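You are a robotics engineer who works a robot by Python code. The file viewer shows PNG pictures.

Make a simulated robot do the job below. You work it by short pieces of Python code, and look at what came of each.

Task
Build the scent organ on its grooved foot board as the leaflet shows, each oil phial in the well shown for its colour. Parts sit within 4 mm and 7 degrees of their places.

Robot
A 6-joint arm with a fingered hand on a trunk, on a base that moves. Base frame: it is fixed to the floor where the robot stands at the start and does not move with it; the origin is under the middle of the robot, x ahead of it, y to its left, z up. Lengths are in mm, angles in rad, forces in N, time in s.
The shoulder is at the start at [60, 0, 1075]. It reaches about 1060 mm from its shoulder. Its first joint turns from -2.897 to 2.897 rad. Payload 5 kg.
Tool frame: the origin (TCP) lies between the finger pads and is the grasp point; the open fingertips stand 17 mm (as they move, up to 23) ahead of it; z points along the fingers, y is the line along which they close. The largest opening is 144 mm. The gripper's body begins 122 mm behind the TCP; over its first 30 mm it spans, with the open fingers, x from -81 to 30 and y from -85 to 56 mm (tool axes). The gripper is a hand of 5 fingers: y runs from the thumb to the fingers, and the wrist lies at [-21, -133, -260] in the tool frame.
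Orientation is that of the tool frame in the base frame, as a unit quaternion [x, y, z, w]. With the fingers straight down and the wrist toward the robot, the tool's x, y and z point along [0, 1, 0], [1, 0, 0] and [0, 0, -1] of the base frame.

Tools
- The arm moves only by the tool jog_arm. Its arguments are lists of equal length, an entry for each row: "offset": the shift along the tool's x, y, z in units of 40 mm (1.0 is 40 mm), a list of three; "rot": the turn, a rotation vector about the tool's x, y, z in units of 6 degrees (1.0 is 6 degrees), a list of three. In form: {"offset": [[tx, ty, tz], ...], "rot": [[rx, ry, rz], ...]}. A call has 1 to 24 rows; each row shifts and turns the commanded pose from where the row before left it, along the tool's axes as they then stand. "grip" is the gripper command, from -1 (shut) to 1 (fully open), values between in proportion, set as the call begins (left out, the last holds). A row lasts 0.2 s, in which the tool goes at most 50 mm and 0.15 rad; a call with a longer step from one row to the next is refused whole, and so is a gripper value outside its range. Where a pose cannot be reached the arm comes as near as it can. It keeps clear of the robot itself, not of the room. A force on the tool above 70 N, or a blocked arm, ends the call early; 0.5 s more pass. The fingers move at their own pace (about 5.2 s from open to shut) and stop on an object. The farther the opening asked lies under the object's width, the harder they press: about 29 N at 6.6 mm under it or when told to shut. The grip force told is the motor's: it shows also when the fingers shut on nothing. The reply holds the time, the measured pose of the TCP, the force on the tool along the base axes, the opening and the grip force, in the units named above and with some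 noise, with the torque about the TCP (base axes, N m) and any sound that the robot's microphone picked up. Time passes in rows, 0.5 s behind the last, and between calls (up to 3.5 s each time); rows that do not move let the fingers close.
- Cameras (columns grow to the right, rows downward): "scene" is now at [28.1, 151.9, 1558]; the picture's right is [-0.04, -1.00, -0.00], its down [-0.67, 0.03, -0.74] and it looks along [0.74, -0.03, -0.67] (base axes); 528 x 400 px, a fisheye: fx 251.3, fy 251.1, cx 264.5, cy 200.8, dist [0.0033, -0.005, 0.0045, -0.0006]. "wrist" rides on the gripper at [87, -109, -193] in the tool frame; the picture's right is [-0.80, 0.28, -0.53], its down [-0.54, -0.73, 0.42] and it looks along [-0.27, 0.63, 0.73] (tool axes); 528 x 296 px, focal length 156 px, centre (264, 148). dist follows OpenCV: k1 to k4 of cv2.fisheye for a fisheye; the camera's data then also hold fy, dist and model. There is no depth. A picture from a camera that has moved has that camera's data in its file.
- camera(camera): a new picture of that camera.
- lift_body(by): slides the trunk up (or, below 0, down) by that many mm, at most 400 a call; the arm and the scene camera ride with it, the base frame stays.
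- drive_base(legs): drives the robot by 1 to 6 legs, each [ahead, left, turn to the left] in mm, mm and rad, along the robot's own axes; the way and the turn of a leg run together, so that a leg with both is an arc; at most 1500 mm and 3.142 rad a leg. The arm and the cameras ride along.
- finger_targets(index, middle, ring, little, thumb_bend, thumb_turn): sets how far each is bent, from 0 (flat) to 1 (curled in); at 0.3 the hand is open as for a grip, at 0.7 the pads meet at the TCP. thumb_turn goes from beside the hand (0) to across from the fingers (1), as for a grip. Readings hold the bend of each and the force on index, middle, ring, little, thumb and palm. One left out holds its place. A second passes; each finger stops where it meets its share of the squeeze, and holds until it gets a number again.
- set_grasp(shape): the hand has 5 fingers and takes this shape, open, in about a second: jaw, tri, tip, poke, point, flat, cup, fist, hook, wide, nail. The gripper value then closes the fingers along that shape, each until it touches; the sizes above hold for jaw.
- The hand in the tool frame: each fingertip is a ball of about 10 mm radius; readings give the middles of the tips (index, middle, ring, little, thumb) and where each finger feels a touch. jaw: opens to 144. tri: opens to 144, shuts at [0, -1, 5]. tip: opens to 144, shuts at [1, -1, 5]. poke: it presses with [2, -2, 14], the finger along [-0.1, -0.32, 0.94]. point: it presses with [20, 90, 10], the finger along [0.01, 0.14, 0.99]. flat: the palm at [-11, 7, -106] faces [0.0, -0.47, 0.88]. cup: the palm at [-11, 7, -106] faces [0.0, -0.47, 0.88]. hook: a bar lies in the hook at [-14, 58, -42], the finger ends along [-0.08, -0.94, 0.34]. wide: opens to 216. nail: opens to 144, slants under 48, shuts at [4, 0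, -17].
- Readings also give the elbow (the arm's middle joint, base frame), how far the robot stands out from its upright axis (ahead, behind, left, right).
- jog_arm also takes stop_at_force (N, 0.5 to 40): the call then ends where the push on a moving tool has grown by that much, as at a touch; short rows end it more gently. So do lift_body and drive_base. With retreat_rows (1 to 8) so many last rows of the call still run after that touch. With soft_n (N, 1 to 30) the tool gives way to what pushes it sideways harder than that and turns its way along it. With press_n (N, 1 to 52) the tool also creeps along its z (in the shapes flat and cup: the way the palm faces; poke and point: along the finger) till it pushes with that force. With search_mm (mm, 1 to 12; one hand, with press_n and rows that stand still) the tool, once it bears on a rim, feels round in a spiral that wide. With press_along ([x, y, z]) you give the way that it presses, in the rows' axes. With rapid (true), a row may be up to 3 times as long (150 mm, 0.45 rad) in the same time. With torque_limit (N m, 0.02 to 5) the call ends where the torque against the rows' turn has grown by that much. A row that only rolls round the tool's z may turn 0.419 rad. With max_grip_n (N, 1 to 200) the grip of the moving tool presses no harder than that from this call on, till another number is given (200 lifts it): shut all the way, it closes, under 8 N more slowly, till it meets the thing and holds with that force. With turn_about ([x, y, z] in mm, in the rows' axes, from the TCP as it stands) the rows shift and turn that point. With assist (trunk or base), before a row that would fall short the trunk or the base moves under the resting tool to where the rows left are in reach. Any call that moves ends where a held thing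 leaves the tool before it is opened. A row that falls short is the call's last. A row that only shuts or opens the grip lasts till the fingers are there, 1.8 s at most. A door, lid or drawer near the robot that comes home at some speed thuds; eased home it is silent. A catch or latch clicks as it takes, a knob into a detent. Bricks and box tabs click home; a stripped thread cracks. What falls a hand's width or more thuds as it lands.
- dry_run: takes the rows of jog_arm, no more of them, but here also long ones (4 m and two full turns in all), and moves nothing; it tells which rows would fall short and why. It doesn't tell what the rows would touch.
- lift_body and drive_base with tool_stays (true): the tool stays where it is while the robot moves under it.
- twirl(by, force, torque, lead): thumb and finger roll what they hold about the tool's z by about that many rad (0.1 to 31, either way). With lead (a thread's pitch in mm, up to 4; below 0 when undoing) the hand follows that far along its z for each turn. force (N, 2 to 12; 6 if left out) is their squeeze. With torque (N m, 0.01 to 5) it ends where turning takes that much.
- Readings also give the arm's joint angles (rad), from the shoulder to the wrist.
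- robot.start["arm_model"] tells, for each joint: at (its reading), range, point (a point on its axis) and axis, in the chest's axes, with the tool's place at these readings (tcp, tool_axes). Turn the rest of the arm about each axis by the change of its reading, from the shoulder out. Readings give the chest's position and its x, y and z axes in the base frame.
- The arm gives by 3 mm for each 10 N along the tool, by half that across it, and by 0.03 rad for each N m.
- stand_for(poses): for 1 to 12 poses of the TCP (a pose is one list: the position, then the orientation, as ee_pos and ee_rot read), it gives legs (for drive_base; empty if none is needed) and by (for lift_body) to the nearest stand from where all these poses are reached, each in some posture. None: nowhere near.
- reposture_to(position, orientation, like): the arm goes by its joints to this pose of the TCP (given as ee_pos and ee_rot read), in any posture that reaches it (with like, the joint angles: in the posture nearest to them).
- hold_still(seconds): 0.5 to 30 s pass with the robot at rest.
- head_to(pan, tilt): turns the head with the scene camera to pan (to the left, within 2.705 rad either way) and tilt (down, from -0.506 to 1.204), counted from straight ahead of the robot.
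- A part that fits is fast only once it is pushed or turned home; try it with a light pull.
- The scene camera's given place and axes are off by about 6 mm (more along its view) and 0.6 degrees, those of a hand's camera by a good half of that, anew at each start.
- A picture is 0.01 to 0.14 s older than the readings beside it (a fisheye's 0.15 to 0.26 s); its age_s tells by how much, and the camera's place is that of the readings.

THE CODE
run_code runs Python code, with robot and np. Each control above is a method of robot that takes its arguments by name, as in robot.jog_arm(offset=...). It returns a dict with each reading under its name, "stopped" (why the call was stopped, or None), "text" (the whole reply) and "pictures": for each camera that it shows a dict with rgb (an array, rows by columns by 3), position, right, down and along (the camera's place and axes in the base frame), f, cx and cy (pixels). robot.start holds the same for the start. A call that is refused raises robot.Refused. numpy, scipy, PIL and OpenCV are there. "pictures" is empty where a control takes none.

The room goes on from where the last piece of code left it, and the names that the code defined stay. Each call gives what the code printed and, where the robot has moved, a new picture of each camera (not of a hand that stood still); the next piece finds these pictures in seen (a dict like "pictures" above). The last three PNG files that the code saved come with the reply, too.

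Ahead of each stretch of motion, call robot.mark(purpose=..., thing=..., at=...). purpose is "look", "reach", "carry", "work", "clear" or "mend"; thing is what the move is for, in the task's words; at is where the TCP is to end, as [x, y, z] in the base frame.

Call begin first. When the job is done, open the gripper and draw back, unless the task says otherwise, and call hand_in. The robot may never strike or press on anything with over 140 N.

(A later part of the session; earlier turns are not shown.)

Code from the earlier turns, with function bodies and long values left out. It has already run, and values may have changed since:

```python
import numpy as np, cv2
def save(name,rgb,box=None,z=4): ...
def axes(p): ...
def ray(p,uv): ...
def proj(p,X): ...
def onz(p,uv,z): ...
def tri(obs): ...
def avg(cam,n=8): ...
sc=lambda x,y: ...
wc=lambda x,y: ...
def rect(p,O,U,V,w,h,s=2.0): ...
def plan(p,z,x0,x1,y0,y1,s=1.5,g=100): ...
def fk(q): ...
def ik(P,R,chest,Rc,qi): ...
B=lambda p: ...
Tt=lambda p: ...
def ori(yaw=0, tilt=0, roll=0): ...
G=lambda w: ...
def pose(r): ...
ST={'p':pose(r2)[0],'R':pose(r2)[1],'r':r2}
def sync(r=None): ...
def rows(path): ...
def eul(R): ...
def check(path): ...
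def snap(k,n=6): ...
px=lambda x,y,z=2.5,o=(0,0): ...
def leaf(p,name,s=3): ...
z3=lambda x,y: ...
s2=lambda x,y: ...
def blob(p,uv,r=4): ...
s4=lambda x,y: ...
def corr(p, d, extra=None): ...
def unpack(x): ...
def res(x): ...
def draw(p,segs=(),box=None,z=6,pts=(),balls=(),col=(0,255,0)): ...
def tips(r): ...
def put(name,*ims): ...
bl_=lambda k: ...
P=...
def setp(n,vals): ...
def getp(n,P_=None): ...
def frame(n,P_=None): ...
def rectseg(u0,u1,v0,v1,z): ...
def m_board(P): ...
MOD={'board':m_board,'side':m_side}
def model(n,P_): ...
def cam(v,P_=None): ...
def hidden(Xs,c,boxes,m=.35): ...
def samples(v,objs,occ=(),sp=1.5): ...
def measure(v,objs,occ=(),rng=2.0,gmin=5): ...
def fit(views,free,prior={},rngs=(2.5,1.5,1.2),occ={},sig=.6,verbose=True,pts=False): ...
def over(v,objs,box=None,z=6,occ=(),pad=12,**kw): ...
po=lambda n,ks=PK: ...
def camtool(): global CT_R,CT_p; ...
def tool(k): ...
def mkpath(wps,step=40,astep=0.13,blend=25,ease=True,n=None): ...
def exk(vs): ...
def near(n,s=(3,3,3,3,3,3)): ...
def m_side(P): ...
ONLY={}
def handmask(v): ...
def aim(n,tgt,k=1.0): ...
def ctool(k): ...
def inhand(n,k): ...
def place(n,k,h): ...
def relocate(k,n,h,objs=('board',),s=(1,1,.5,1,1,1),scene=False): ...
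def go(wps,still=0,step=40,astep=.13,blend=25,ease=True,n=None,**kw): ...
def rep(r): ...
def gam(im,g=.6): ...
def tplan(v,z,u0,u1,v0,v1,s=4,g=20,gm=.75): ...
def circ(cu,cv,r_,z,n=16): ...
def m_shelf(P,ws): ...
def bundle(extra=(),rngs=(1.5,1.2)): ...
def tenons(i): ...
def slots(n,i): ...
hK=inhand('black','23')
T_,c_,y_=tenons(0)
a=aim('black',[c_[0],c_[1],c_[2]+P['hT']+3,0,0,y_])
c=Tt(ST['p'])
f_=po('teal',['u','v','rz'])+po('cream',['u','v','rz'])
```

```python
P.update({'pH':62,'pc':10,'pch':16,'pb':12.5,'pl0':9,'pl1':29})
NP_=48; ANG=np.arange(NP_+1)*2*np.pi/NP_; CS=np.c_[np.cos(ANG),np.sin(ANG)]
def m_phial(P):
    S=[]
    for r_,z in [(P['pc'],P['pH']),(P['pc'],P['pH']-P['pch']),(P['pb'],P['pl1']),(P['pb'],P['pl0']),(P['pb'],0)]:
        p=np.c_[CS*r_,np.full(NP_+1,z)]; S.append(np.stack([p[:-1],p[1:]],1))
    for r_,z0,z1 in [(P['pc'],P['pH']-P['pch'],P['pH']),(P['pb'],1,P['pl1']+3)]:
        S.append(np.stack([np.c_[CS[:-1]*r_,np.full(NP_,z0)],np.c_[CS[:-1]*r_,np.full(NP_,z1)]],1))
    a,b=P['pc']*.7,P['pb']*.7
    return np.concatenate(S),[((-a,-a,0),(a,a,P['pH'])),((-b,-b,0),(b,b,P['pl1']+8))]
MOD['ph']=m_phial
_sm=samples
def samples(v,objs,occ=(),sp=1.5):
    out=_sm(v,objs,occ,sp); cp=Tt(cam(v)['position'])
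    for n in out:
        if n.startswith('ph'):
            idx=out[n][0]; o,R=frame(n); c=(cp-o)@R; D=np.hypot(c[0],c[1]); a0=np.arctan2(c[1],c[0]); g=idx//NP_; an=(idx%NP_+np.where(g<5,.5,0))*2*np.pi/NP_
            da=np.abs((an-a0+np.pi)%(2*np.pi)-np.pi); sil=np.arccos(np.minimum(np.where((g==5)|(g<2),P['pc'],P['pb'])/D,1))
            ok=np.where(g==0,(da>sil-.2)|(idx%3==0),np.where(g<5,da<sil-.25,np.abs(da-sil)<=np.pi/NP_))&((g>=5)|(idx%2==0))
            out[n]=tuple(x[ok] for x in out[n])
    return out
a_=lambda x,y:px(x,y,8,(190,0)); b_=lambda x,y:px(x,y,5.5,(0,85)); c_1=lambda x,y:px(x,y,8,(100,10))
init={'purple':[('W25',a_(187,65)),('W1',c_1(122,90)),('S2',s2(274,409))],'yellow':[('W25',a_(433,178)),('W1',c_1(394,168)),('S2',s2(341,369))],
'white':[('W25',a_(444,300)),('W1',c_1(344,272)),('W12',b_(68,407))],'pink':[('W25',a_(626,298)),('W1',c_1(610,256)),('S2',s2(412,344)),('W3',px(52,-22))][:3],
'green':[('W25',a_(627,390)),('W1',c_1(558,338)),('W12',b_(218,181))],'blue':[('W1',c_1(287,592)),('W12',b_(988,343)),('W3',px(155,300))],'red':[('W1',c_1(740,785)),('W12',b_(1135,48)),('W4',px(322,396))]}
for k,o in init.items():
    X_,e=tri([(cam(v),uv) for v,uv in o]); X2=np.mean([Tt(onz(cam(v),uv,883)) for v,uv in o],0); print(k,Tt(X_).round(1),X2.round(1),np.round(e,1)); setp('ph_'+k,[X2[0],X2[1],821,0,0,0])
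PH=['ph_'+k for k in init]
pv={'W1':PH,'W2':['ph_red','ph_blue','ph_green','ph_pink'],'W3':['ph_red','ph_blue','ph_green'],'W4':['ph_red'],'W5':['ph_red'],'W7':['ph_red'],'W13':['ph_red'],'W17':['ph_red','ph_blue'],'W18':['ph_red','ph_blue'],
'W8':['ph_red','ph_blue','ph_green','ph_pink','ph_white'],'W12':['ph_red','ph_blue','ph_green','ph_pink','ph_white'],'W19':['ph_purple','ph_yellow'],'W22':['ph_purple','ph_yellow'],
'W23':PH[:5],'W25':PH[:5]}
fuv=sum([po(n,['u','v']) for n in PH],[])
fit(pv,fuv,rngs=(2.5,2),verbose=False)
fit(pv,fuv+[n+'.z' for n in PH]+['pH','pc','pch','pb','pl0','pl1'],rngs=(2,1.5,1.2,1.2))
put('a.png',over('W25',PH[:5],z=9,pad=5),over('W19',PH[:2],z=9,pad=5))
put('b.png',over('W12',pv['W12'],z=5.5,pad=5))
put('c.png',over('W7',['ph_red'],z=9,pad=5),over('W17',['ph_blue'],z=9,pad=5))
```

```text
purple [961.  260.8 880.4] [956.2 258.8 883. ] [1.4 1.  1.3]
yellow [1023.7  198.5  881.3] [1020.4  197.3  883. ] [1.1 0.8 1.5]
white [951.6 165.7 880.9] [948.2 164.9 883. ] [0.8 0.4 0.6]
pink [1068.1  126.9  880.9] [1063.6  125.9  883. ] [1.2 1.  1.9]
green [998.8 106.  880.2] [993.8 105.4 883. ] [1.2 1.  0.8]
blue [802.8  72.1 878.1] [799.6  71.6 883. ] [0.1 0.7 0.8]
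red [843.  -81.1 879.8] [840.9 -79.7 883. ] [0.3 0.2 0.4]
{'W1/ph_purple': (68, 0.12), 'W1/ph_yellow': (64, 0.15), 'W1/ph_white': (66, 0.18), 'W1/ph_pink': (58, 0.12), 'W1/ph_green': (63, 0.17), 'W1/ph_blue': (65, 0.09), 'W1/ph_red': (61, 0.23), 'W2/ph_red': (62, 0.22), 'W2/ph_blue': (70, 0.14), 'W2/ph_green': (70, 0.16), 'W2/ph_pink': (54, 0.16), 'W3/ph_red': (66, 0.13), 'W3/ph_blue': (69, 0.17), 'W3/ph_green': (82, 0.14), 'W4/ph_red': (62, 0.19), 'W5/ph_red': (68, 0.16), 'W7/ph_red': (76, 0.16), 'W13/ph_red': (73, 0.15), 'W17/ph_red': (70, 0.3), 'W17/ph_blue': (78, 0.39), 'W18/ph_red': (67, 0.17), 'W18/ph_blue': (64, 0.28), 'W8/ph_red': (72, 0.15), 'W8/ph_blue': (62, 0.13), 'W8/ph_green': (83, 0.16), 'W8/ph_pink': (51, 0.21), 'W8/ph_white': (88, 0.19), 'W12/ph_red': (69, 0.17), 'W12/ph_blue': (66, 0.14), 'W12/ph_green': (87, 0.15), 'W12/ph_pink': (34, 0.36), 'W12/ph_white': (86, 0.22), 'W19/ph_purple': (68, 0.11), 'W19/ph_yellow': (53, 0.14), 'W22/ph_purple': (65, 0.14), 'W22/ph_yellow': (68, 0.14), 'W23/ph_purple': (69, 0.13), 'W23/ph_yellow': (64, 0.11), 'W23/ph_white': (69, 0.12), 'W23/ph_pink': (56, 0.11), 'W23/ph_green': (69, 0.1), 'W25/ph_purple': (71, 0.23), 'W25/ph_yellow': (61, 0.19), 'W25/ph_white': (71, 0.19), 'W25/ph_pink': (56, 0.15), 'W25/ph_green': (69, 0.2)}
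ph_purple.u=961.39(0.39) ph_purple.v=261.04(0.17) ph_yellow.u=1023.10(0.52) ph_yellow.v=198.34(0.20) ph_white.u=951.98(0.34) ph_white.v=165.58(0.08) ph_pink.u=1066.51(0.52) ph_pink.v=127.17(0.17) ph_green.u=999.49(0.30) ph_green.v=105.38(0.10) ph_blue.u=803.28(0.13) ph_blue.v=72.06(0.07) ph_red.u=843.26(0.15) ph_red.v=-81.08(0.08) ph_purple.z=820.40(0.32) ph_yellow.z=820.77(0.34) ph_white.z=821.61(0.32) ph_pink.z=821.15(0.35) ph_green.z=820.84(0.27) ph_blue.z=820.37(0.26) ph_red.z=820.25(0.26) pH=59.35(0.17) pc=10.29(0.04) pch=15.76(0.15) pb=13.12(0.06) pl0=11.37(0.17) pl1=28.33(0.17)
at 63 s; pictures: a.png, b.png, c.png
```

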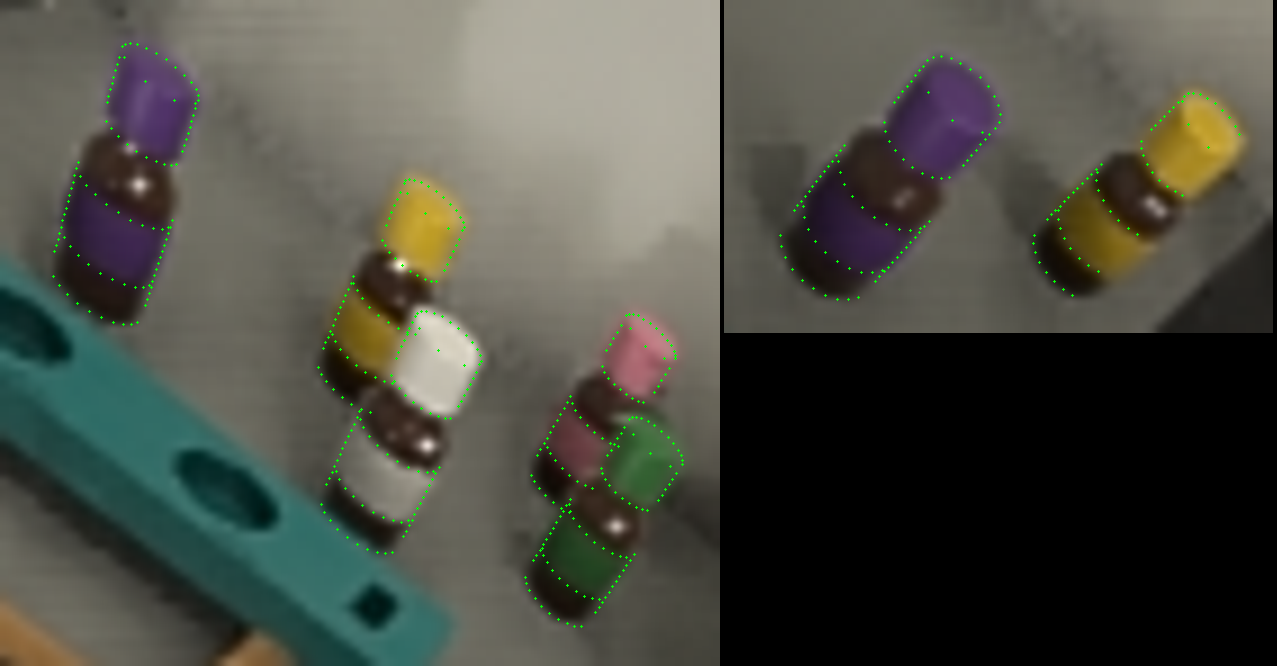

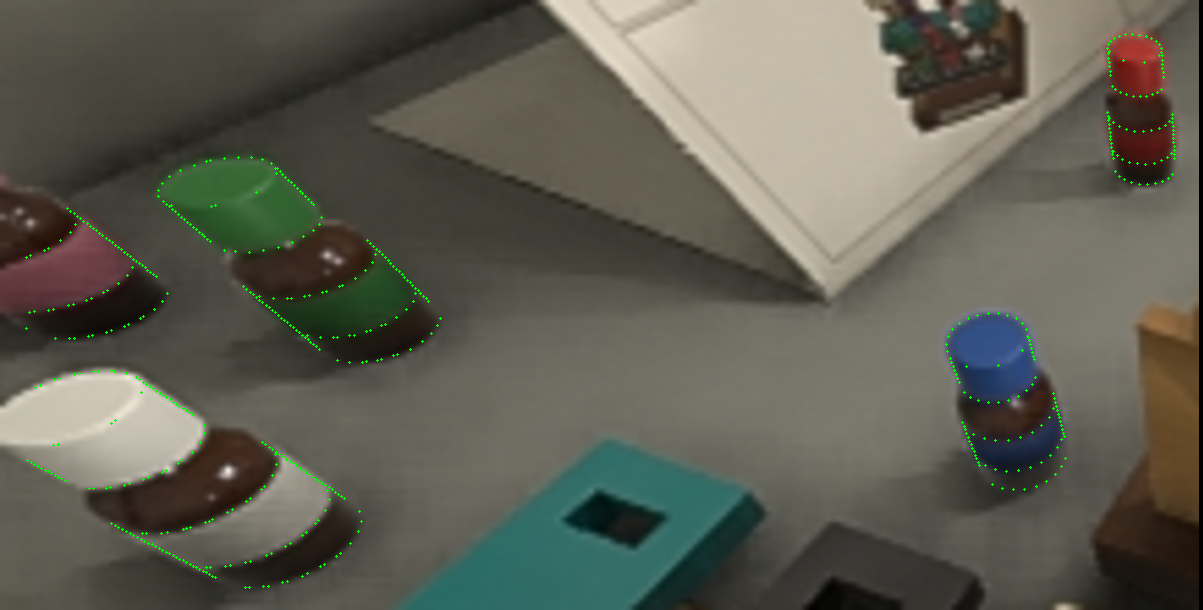

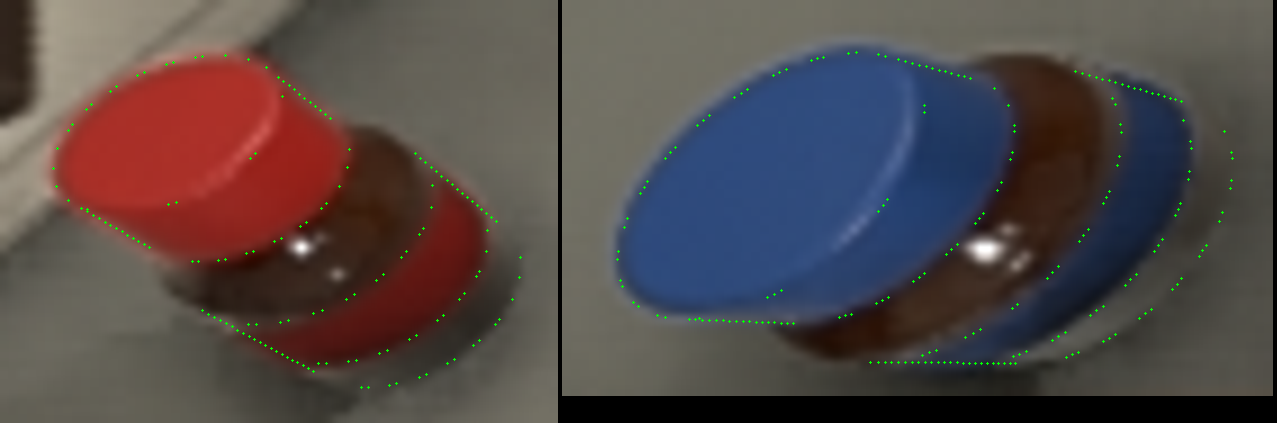

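```python
PH0={n:getp(n) for n in PH}
robot.mark(purpose="clear",thing="black shelf",at=B([622.5,4.7,960]).round().tolist())
r=go([],still=1,grip=G(56)); assert r['width']>50
robot.mark(purpose="reach",thing="teal shelf",at=B([876,215,844.5]).round().tolist())
r=go([([624,5,970],None),([770,130,970],None),([876,216,915],ori(.2,2.2,0)),([876,216,844.5],None)],ease=([.3,.6],[.7,.45,.25,.12]),step=42,blend=30,still=1); snap('26')
p_={**exk(['W26'])}
fit({'W26':['teal','cream']},list(p_),p_)
print(ctool('26')[0],[t.round(1) for t in tips(r)])
put('a.png',gam(over('W26',['teal','cream'],z=5,pad=10,balls=bl_('26')),.7))
put('b.png',gam(draw(cam('S26'),box=(190,160,345,270),z=8),.7))
```

```text
t 64.6 TCP [622.8   4.6 875.4] ypr [-0.81  2.36  0.05] cmd [622.5   4.7 875.8] [-0.63  2.36  0.21] F [ 0.2 -0.  -0.7] T [-0.02 -0.02 -0.03] w 55.8 gf 0.1
   ff [0.0, 0.0, 0.1, 0.1, 0.0, 0.1] tips [[-0.2, 38.1, 6.0], [-11.6, -4.6, -67.7], [-0.5, -39.1, 4.1]] q [-0.045, -0.438, 0.0, 2.494, -0.213, 0.464, 0.017]
   > mean force: [-0.16, -0.1, 0.74]
t 68.8 TCP [879.6 213.7 842.6] ypr [-0.07  2.26 -0.2 ] cmd [876.  216.  844.5] [ 0.2  2.2 -0. ] F [-0.9 -0.4 -0.4] T [-0.   -0.01 -0.04] w 56.1 gf 0.1
   ff [0.0, 0.0, 0.0, 0.1, 0.1, 0.1] tips [[-0.2, 38.1, 6.0], [-11.9, -5.1, -67.5], [-0.5, -39.1, 4.1]] q [-0.4, 0.435, 0.0, 1.616, -0.689, 0.588, 0.646]
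{'W26/teal': (195, 0.08), 'W26/cream': (224, 0.24)}

[878.479 213.595 842.363] [array([917.9, 213.4, 838.1]), array([871.8, 202. , 909.9]), array([866.5, 179. , 920.9]), array([863.3, 161.5, 930.3]), array([840.7, 213.2, 837. ])]
at 69 s; pictures: scene, wrist, a.png, b.png
```

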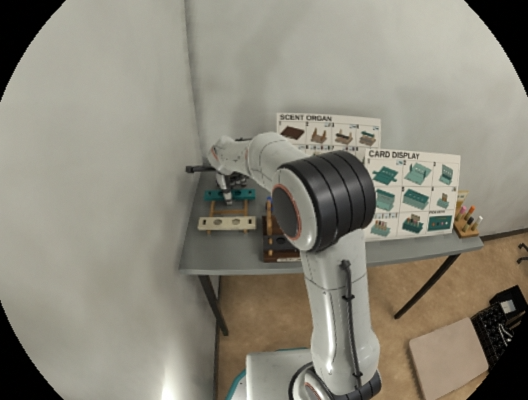

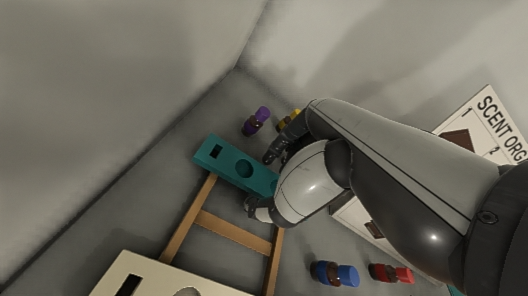

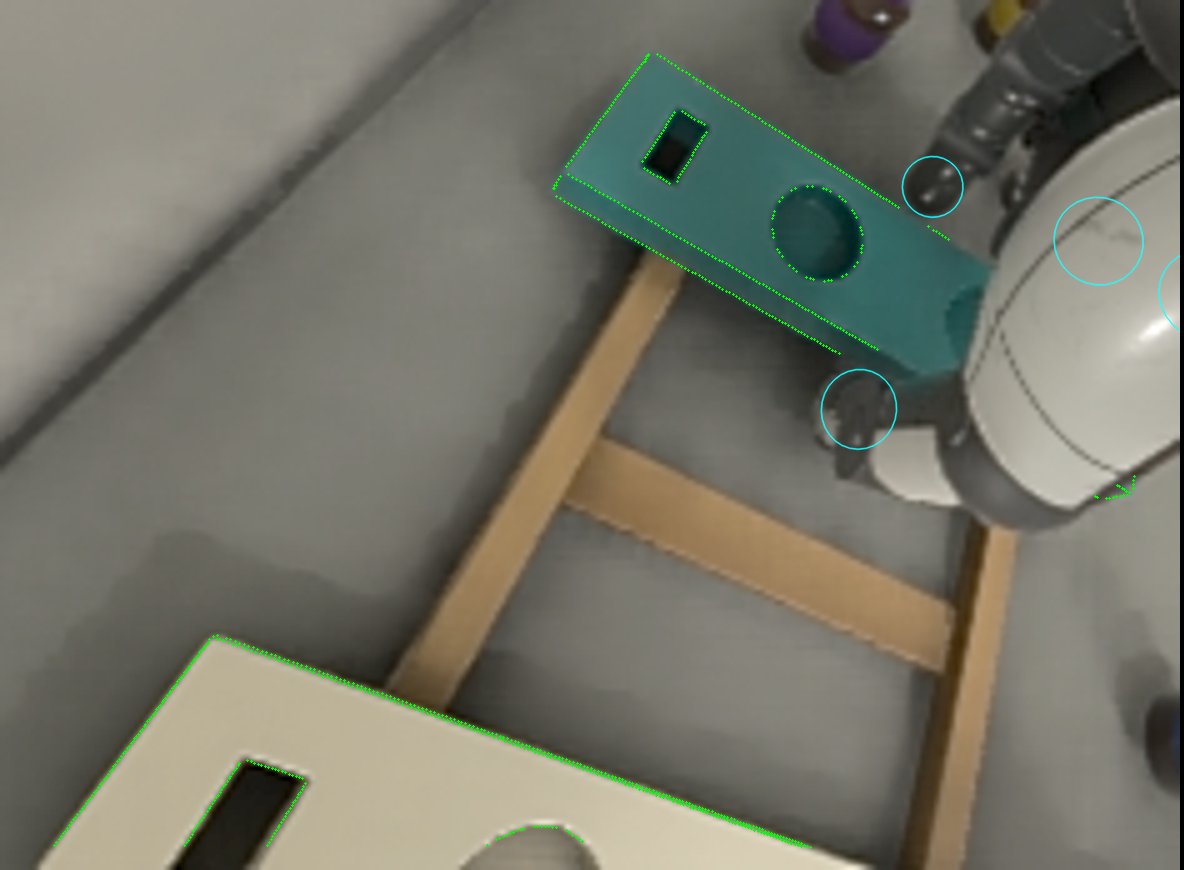

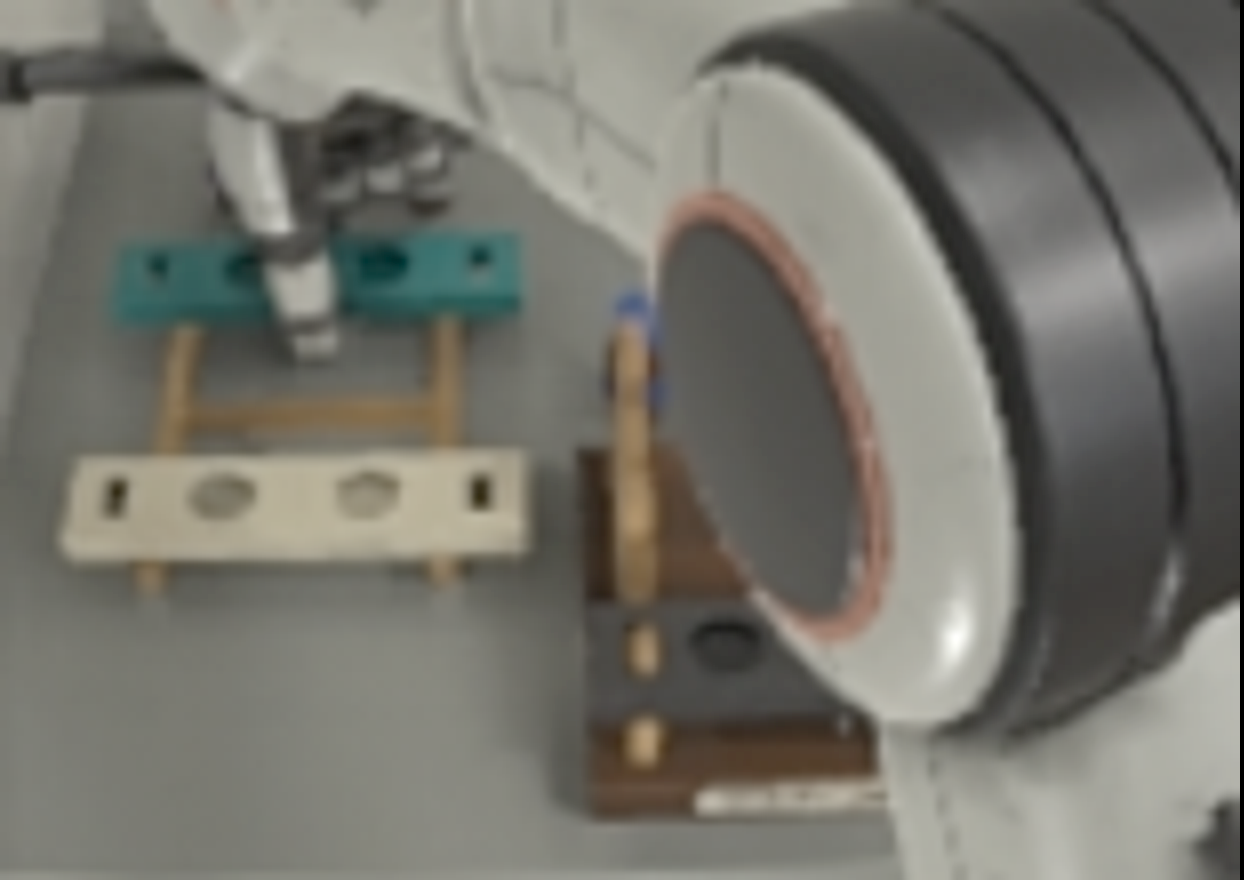

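```python
r=go([],still=1,grip=-1,max_grip_n=20)
assert r['grip_force']>10 and r['width']>36
robot.mark(purpose="carry",thing="teal shelf",at=B([673,4.5,905]).round().tolist())
r=go([([876,216,925],None),([815,150,972],None),([673,4.5,972],ori(-.5,2.3,.2)),([673,4.5,939],None)],ease=([.12,.25,.5,.75],[.6,.3,.15]),step=38,blend=28,still=1); snap('27',14)
hT_=(hK[0]+[0,0,-1.3],hK[1])
relocate('27','teal',hT_,objs=('board','sideB','black'),s=(1.5,1.5,1.5,2,2,1.5)); slots('teal',1)
put('a.png',gam(over('W27',['teal','black','board','sideA','sideB'],z=6,pad=10),.7))
put('b.png',gam(draw(cam('S27'),box=(245,185,345,270),z=10),.7))
```

```text
t 70.3 TCP [879.7 213.7 842.2] ypr [-0.07  2.17 -0.28] cmd [876.  216.  844.5] [ 0.2  2.2 -0. ] F [-0.6 -0.3 -0.2] T [0.02 0.02 0.  ] w 39.1 gf 20.0
   ff [18.0, 0.0, 0.0, 0.0, 18.1, 0.0] tips [[0.5, 27.1, 4.3], [-13.2, -5.7, -75.8], [0.4, -31.5, 3.8]] q [-0.4, 0.435, 0.0, 1.616, -0.689, 0.588, 0.646]
   > mean force: [0.1, 0.13, 0.09]
   > touch: [[0.3, 19.8, 5.2], -, -, -, [0.1, -24.2, 3.8]]
t 73.9 TCP [674.5   3.6 940.5] ypr [-0.4   2.29  0.13] cmd [673.    4.5 939. ] [-0.5  2.3  0.2] F [-0.  -0.6 -0.6] T [-0.03  0.01  0.03] w 39.0 gf 20.3
   ff [19.2, 0.0, 0.1, 0.1, 19.2, 0.0] tips [[0.5, 27.1, 4.3], [-12.5, -2.9, -83.5], [-0.5, -32.3, 4.9]] q [-0.035, -0.344, 0.0, 2.258, -0.211, 0.628, -0.084]
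   > touch: [[-0.2, 19.9, 4.9], -, -, -, [-1.3, -23.5, 3.6]]
pred [674.798   5.534 942.822   0.271   0.076   0.291]
{'W27/board': (128, 0.41), 'W27/sideB': (72, 0.38), 'W27/black': (352, 0.12), 'W27/teal': (181, 0.09)}
teal.u=672.96(0.32) teal.v=5.04(0.18) teal.z=942.98(0.58) teal.ru=0.11(0.53) teal.rv=0.62(0.66) teal.rz=0.57(0.29)
slot bottom minus tenon top  L [-2.83 -0.26 23.34]  R [-0.78  0.04 23.05]
at 74 s; pictures: scene, wrist, a.png, b.png
```

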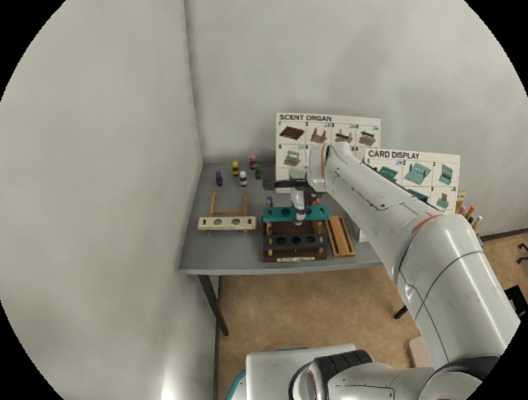

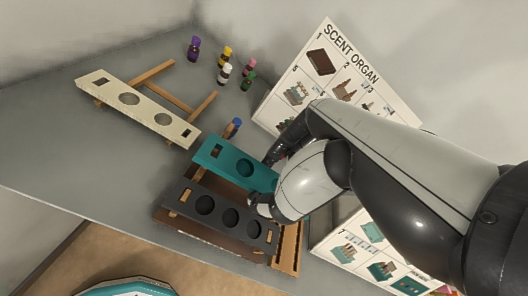

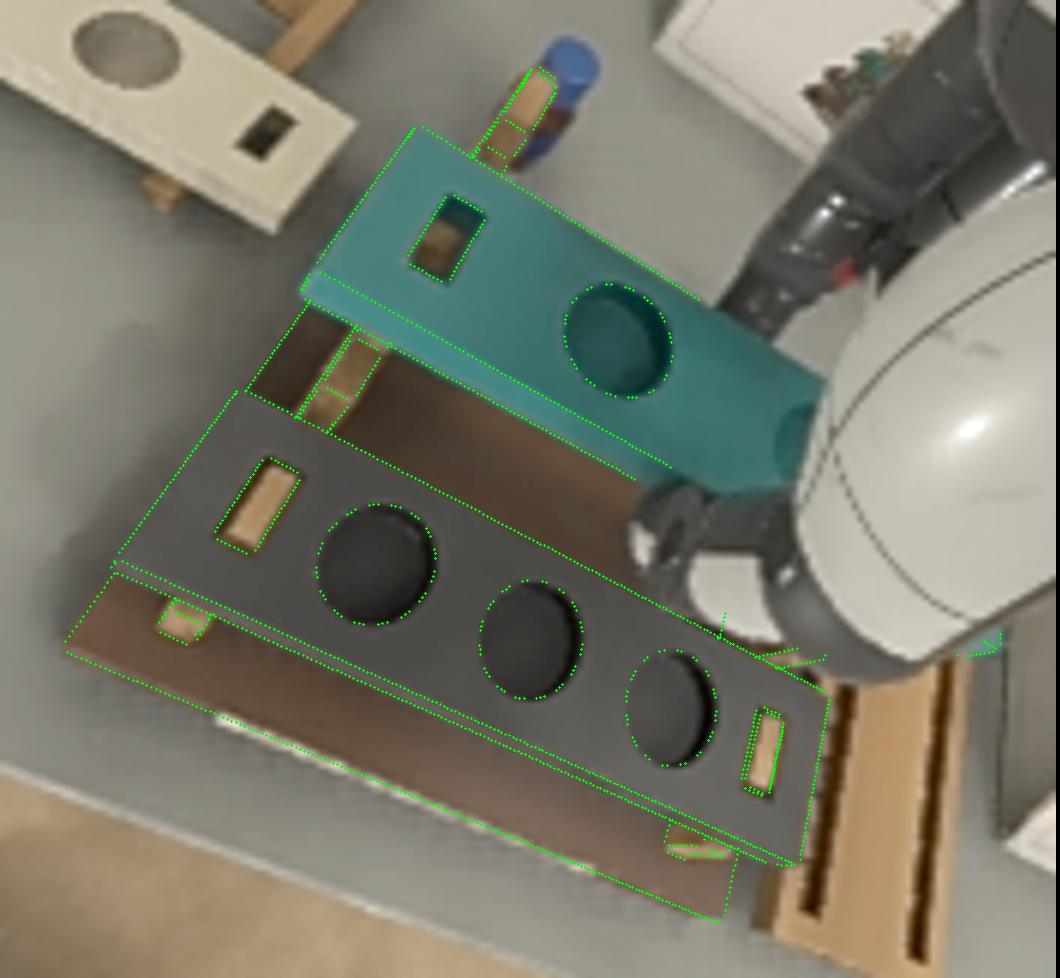

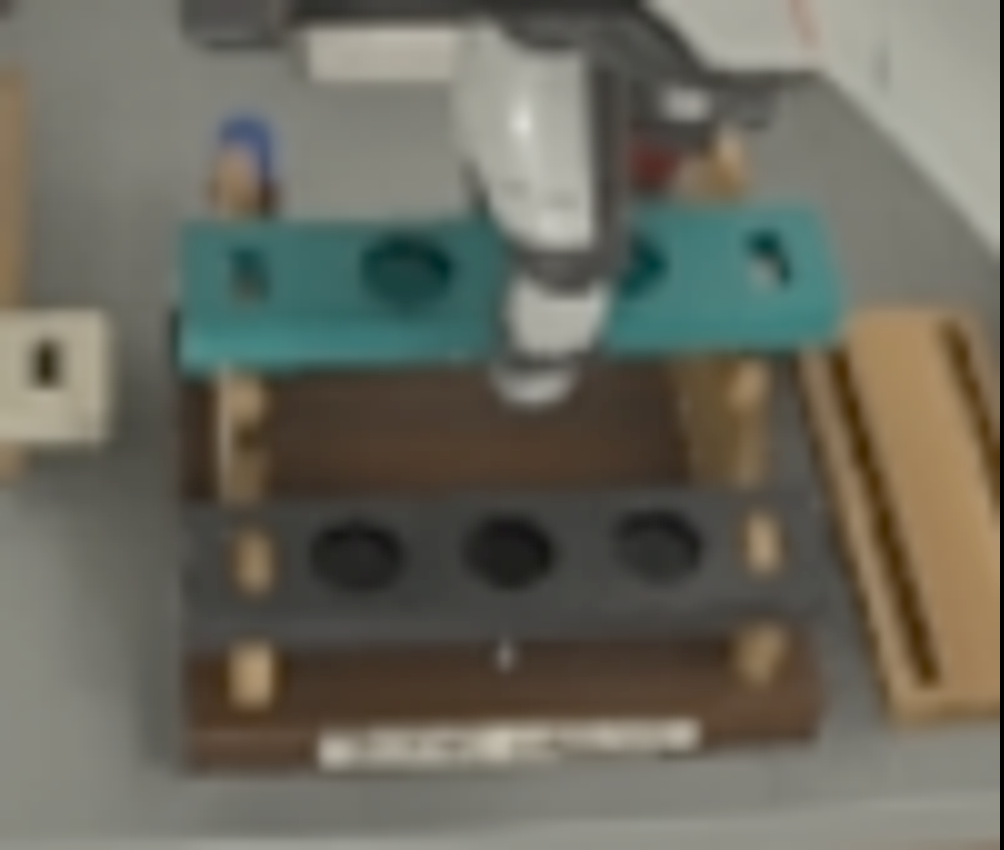

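```python
def m_shelf(P,ws):
    a,b,T=P['hW']/2,P['hL']/2,P['hT']; S=rectseg(-a,a,-b,b,0)+rectseg(-a,a,-b,b,-T)+[((x,y,0),(x,y,-T)) for x in(-a,a) for y in(-b,b)]
    for sg in (1,-1): S+=rectseg(-P['ml']/2,P['ml']/2,sg*P['ms']/2-P['mw']/2,sg*P['ms']/2+P['mw']/2,0)
    for w in ws: S+=circ(0,w,P['wr'],0)
    return S,[((-a,-b,-T),(a,b,-.9))]
ONLY['S27']=[[(190,192),(291,192),(293,228),(308,228),(309,204),(316,197),(326,197),(345,215),(345,275),(190,275)]]
P['black.ru']=P['black.rv']=0
p_={**exk(['W27','S27']),**near('teal',(1.5,1.5,1.5,2,2,1.5)),**near('black',(1,1,.5,.05,.05,.5)),**near('sideA',(.3,.4,.05,.05,.05,.3)),**near('sideB',(.3,.4,.05,.05,.05,.3))}
ob=['board','sideA','sideB','black','teal','cream']
fit({'W27':ob,'S27':ob},list(p_),p_,rngs=(1.5,1.2,1.0)); slots('teal',1); slots('black',0)
hT_=inhand('teal','27'); T_,c_,y_=tenons(1); print(T_,y_)
a=aim('teal',[c_[0],c_[1],c_[2]+P['hT']+3.5,0,0,y_]); print(a[0],eul(a[1]))
r=go([(a[0]+[0,0,13],a[1]),a],step=5,blend=3,ease=([],[.6,.4,.3]),still=1); snap('28',12)
ONLY['S28']=[[(190,197),(291,197),(293,233),(308,233),(309,209),(316,204),(326,204),(345,220),(345,275),(190,275)]]
relocate('28','teal',hT_,objs=('board','sideA','sideB','black','cream'),s=(.4,.4,.4,.4,.5,.3),scene=True); slots('teal',1)
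put('a.png',gam(over('W28',ob[:5],z=6,pad=10),.7))
put('b.png',gam(over('S28',ob[:5],z=12,pad=5),.7))
```

```text
{'W27/board': (119, 0.18), 'W27/sideA': (31, 0.4), 'W27/sideB': (90, 0.31), 'W27/black': (351, 0.1), 'W27/teal': (178, 0.1), 'W27/cream': (356, 0.15), 'S27/board': (93, 0.22), 'S27/sideA': (46, 0.18), 'S27/sideB': (47, 0.17), 'S27/black': (170, 0.11), 'S27/teal': (137, 0.18), 'S27/cream': (164, 0.17)}
teal.u=672.33(0.32) teal.v=4.86(0.18) teal.z=944.01(0.49) teal.ru=0.22(0.43) teal.rv=1.20(0.59) teal.rz=0.72(0.28) black.u=624.14(0.15) black.v=5.93(0.20) black.z=876.87(0.33) black.ru=0.01(0.05) black.rv=0.00(0.05) black.rz=-0.45(0.09) sideA.u=674.32(0.23) sideA.v=-70.17(0.29) sideA.z=834.47(0.05) sideA.ru=0.00(0.05) sideA.rv=-0.00(0.05) sideA.rz=-0.38(0.25) sideB.u=675.14(0.22) sideB.v=79.77(0.18) sideB.z=834.48(0.05) sideB.ru=0.01(0.05) sideB.rv=0.00(0.05) sideB.rz=-0.05(0.16)
slot bottom minus tenon top  L [-3.87  0.22 24.51]  R [-1.17  0.   23.94]
slot bottom minus tenon top  L [ -0.24   1.2  -13.02]  R [ -0.58   0.69 -13.02]
[array([674.989,  79.759, 906.457]), array([674.156, -70.168, 906.446])] -0.3183304280150972
[675.342   4.408 918.297] [-1.523  3.507  0.004]
t 76.0 TCP [676.5   3.8 917.4] ypr [-1.61  3.49 -0.02] cmd [675.3   4.4 918.3] [-1.52  3.51  0.  ] F [-0.9  0.8 -0.3] T [-0.01 -0.03 -0.03] w 39.0 gf 19.8
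   ff [19.2, 0.0, 0.0, 0.1, 19.2, 0.0] tips [[0.5, 27.1, 4.3], [-12.5, -2.9, -83.5], [-0.5, -32.3, 4.9]] q [-0.045, -0.332, 0.0, 2.309, -0.246, 0.534, 0.019]
   > touch: [[-0.1, 20.8, 5.6], -, -, -, [-0.9, -23.9, 4.3]]
pred [674.425   4.588 922.212   0.128   0.071  -0.516]
{'W28/board': (156, 0.13), 'W28/sideA': (29, 0.5), 'W28/sideB': (96, 0.25), 'W28/black': (358, 0.11), 'W28/cream': (398, 0.13), 'W28/teal': (174, 0.12), 'S28/board': (87, 0.19), 'S28/sideA': (34, 0.18), 'S28/sideB': (51, 0.16), 'S28/black': (161, 0.12), 'S28/cream': (164, 0.16), 'S28/teal': (142, 0.16)}
teal.u=674.43(0.21) teal.v=4.54(0.13) teal.z=922.14(0.29) teal.ru=-0.02(0.27) teal.rv=-0.18(0.39) teal.rz=-0.60(0.18)
slot bottom minus tenon top  L [ 0.27 -0.15  2.31]  R [-0.48 -0.37  2.38]
at 76 s; pictures: scene, wrist, a.png, b.png
```

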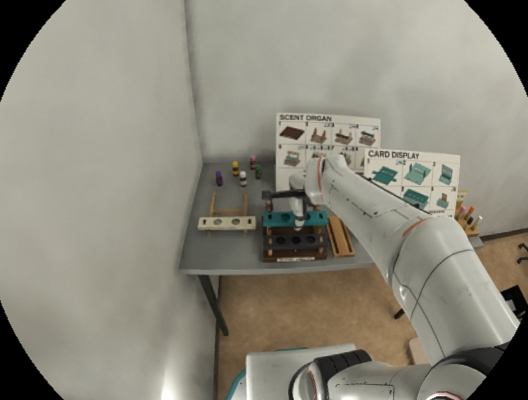

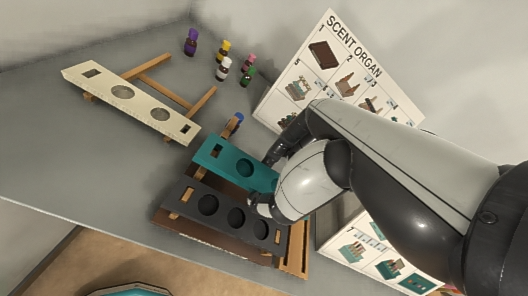

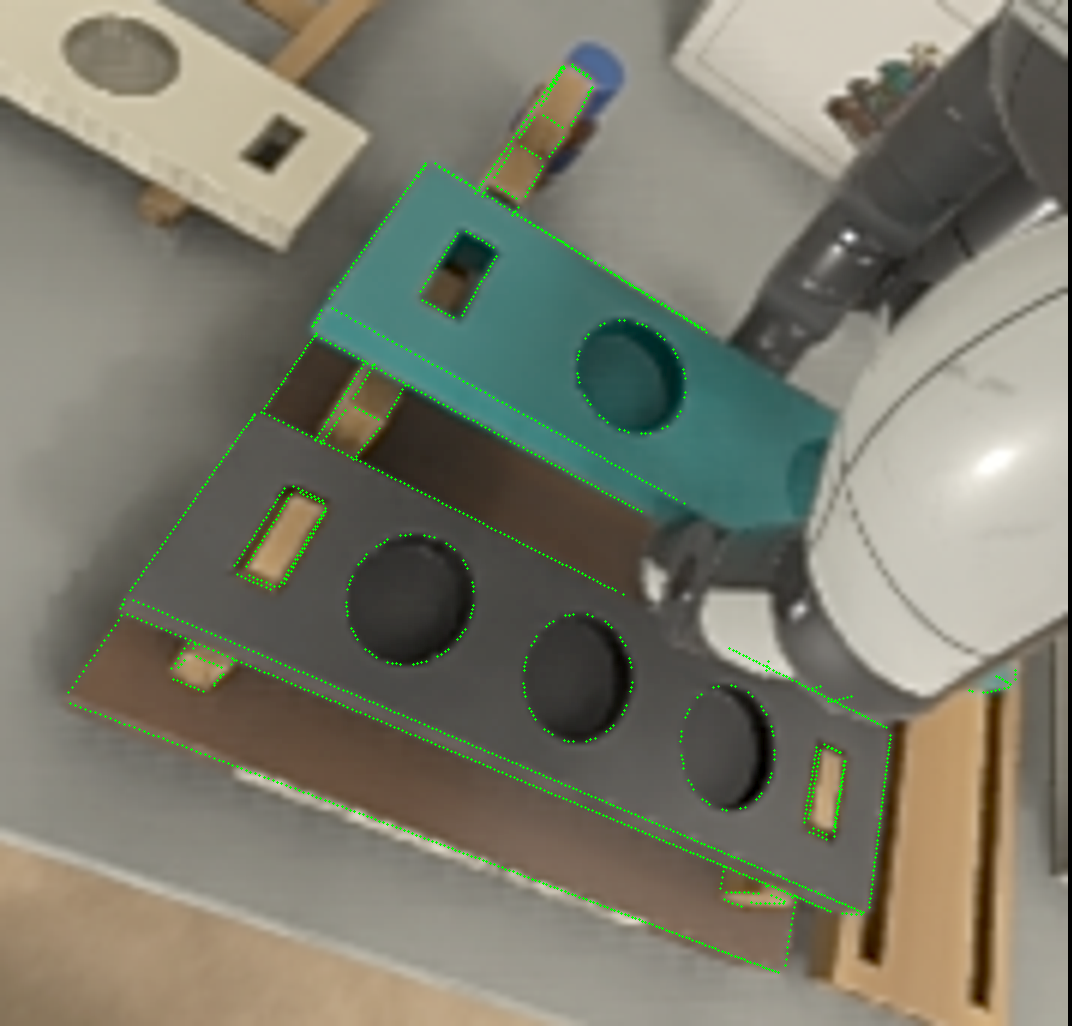

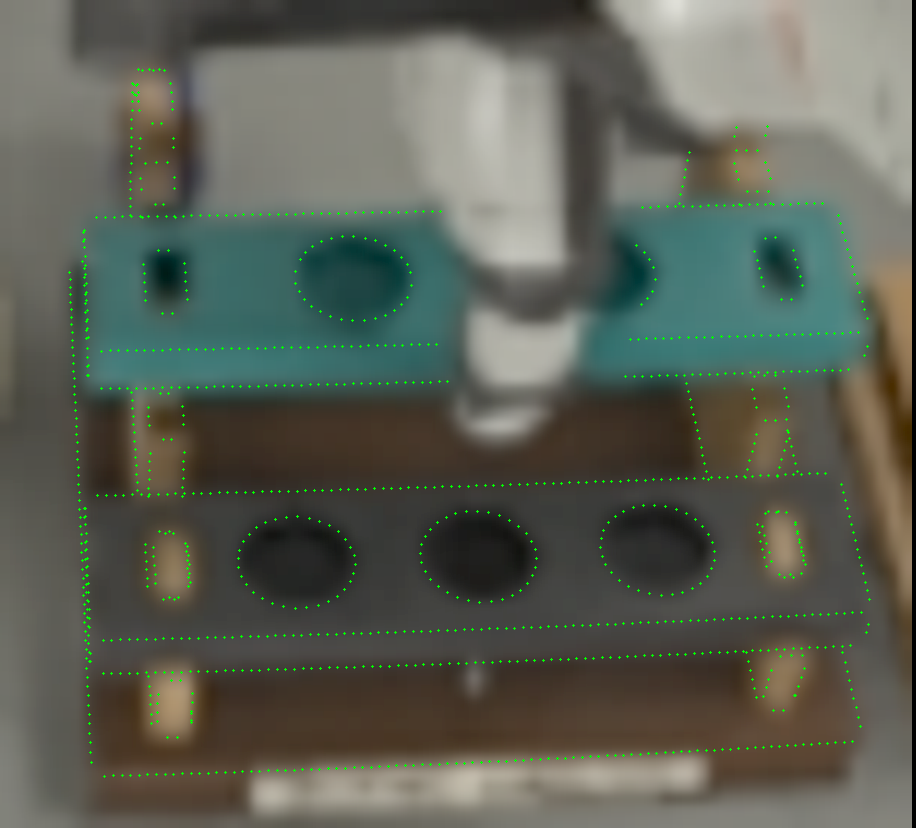

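```python
c=Tt(ST['p'])
r=go([(c+[0,0,-19],None)],step=2.5,ease=([.5,.5,.6,.8],[]),stop_at_force=4); snap('29',8)
relocate('29','teal',hT_,objs=('board','sideA','sideB','black','cream'),s=(.6,.6,.6,4,2,1)); slots('teal',1)
put('a.png',gam(over('W29',ob[:5],z=6,pad=10),.7))
put('b.png',gam(draw(cam('S29'),box=(255,195,340,270),z=10),.7))
```

```text
t 78.6 TCP [676.3   3.5 903.6] ypr [-1.45  3.42  0.06] cmd [675.3   4.4 903.6] [-1.52  3.51  0.  ] F [-1.4 -0.8  0.4] T [0.   0.06 0.  ] w 39.6 gf 18.7
   ff [19.0, 0.1, 0.0, 0.1, 20.2, 0.0] tips [[0.5, 27.1, 4.3], [-12.5, -2.9, -83.5], [-0.5, -32.3, 4.9]] q [-0.045, -0.314, 0.0, 2.33, -0.243, 0.49, 0.04]
   > touch: [[0.3, 20.4, 5.3], -, -, -, [-1.2, -24.7, 3.9]]
   > stopped in row 10: the force on the tool changed by as much as was asked; the commanded pose now lies on the row's line, as far along as the tool got
pred [674.562   5.125 908.567   0.112   0.025  -0.537]
{'W29/board': (154, 0.14), 'W29/sideA': (31, 0.47), 'W29/sideB': (100, 0.25), 'W29/black': (357, 0.12), 'W29/cream': (411, 0.14), 'W29/teal': (179, 0.1)}
teal.u=674.51(0.27) teal.v=4.82(0.14) teal.z=908.33(0.41) teal.ru=0.35(0.55) teal.rv=-1.21(0.78) teal.rz=-0.06(0.30)
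slot bottom minus tenon top  L [ -0.12   0.22 -11.01]  R [  0.57  -0.   -11.92]
at 79 s; pictures: scene, wrist, a.png, b.png
```

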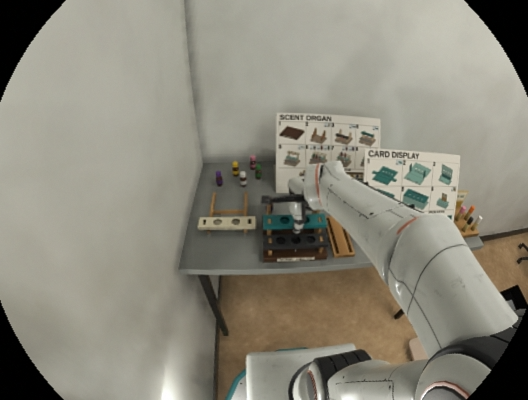

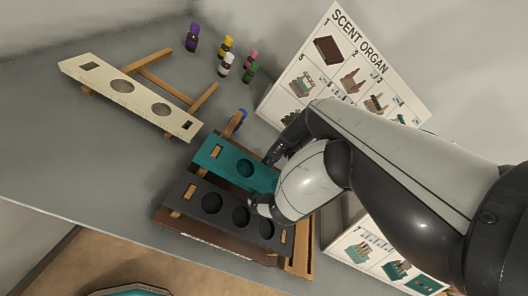

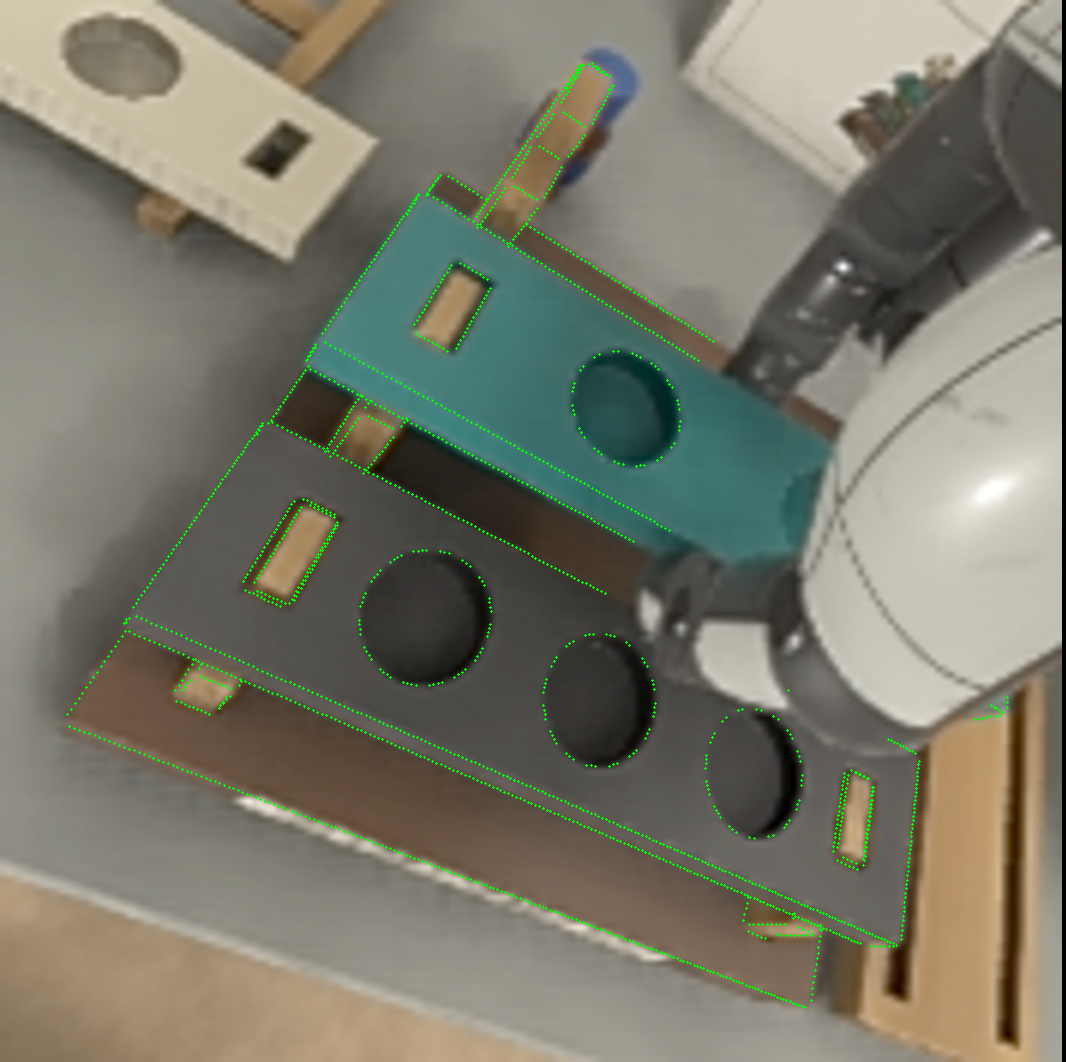

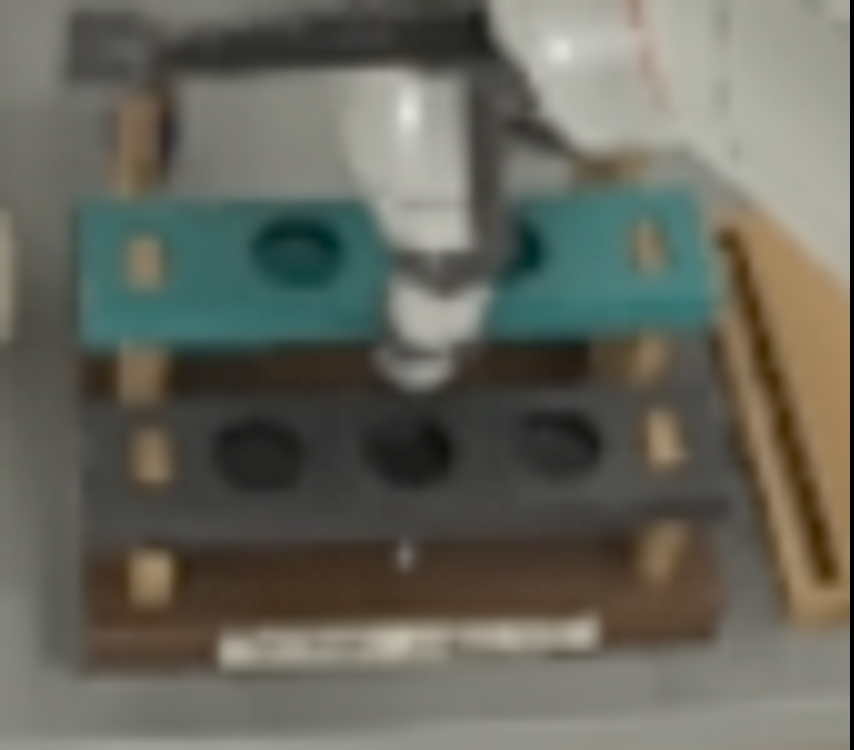

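```python
robot.mark(purpose="clear",thing="teal shelf",at=B([676,5,965]).round().tolist())
r=go([],still=1,grip=G(57)); assert r['width']>50
robot.mark(purpose="reach",thing="cream shelf",at=B([734,215,844]).round().tolist())
r=go([([676,5,970],None),([712,140,970],None),([732.5,216.5,915],ori(0,2.2,0)),([732.5,216.5,845],None)],ease=([.3,.6],[.7,.45,.25,.12]),step=42,blend=28,still=1); snap('30')
p_={**exk(['W30'])}
fit({'W30':['cream']},list(p_),p_)
print(ctool('30')[0],[t.round(1) for t in tips(r)])
put('a.png',gam(over('W30',['cream'],z=5,pad=30,balls=bl_('30')),.7))
put('b.png',gam(draw(cam('S30'),box=(190,160,345,270),z=8),.7))
```

```text
t 80.1 TCP [676.6   3.  903.2] ypr [-1.61  3.33 -0.01] cmd [675.3   4.4 903.6] [-1.52  3.51  0.  ] F [-0.6 -0.6  0. ] T [-0.02  0.01  0.01] w 57.9 gf 0.0
   ff [0.0, 0.0, 0.1, 0.0, 0.0, 0.0] tips [[0.3, 39.1, 6.5], [-12.2, -6.3, -68.1], [-0.3, -40.3, 3.8]] q [-0.045, -0.314, 0.0, 2.332, -0.241, 0.487, 0.04]
   > mean force: [-0.12, 0.16, 0.31]
t 83.0 TCP [734.2 215.8 844. ] ypr [-0.32  2.26 -0.2 ] cmd [732.5 216.5 845. ] [ 0.   2.2 -0. ] F [ 0.5 -0.4  0.8] T [-0.01 -0.02  0.01] w 57.9 gf 0.1
   ff [0.1, 0.0, 0.0, 0.1, 0.0, 0.0] tips [[0.3, 39.1, 6.5], [-13.1, -6.2, -66.9], [-0.3, -40.3, 3.8]] q [-0.536, 0.106, 0.0, 2.058, -0.92, 0.571, 1.002]
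{'W30/cream': (195, 0.15)}

[733.055 216.502 844.514] [array([773.5, 215.9, 839. ]), array([725.3, 203. , 910.6]), array([720.1, 181.4, 922. ]), array([718.5, 164.5, 932.1]), array([694.1, 215.7, 838.6])]
at 83 s; pictures: scene, wrist, a.png, b.png
```

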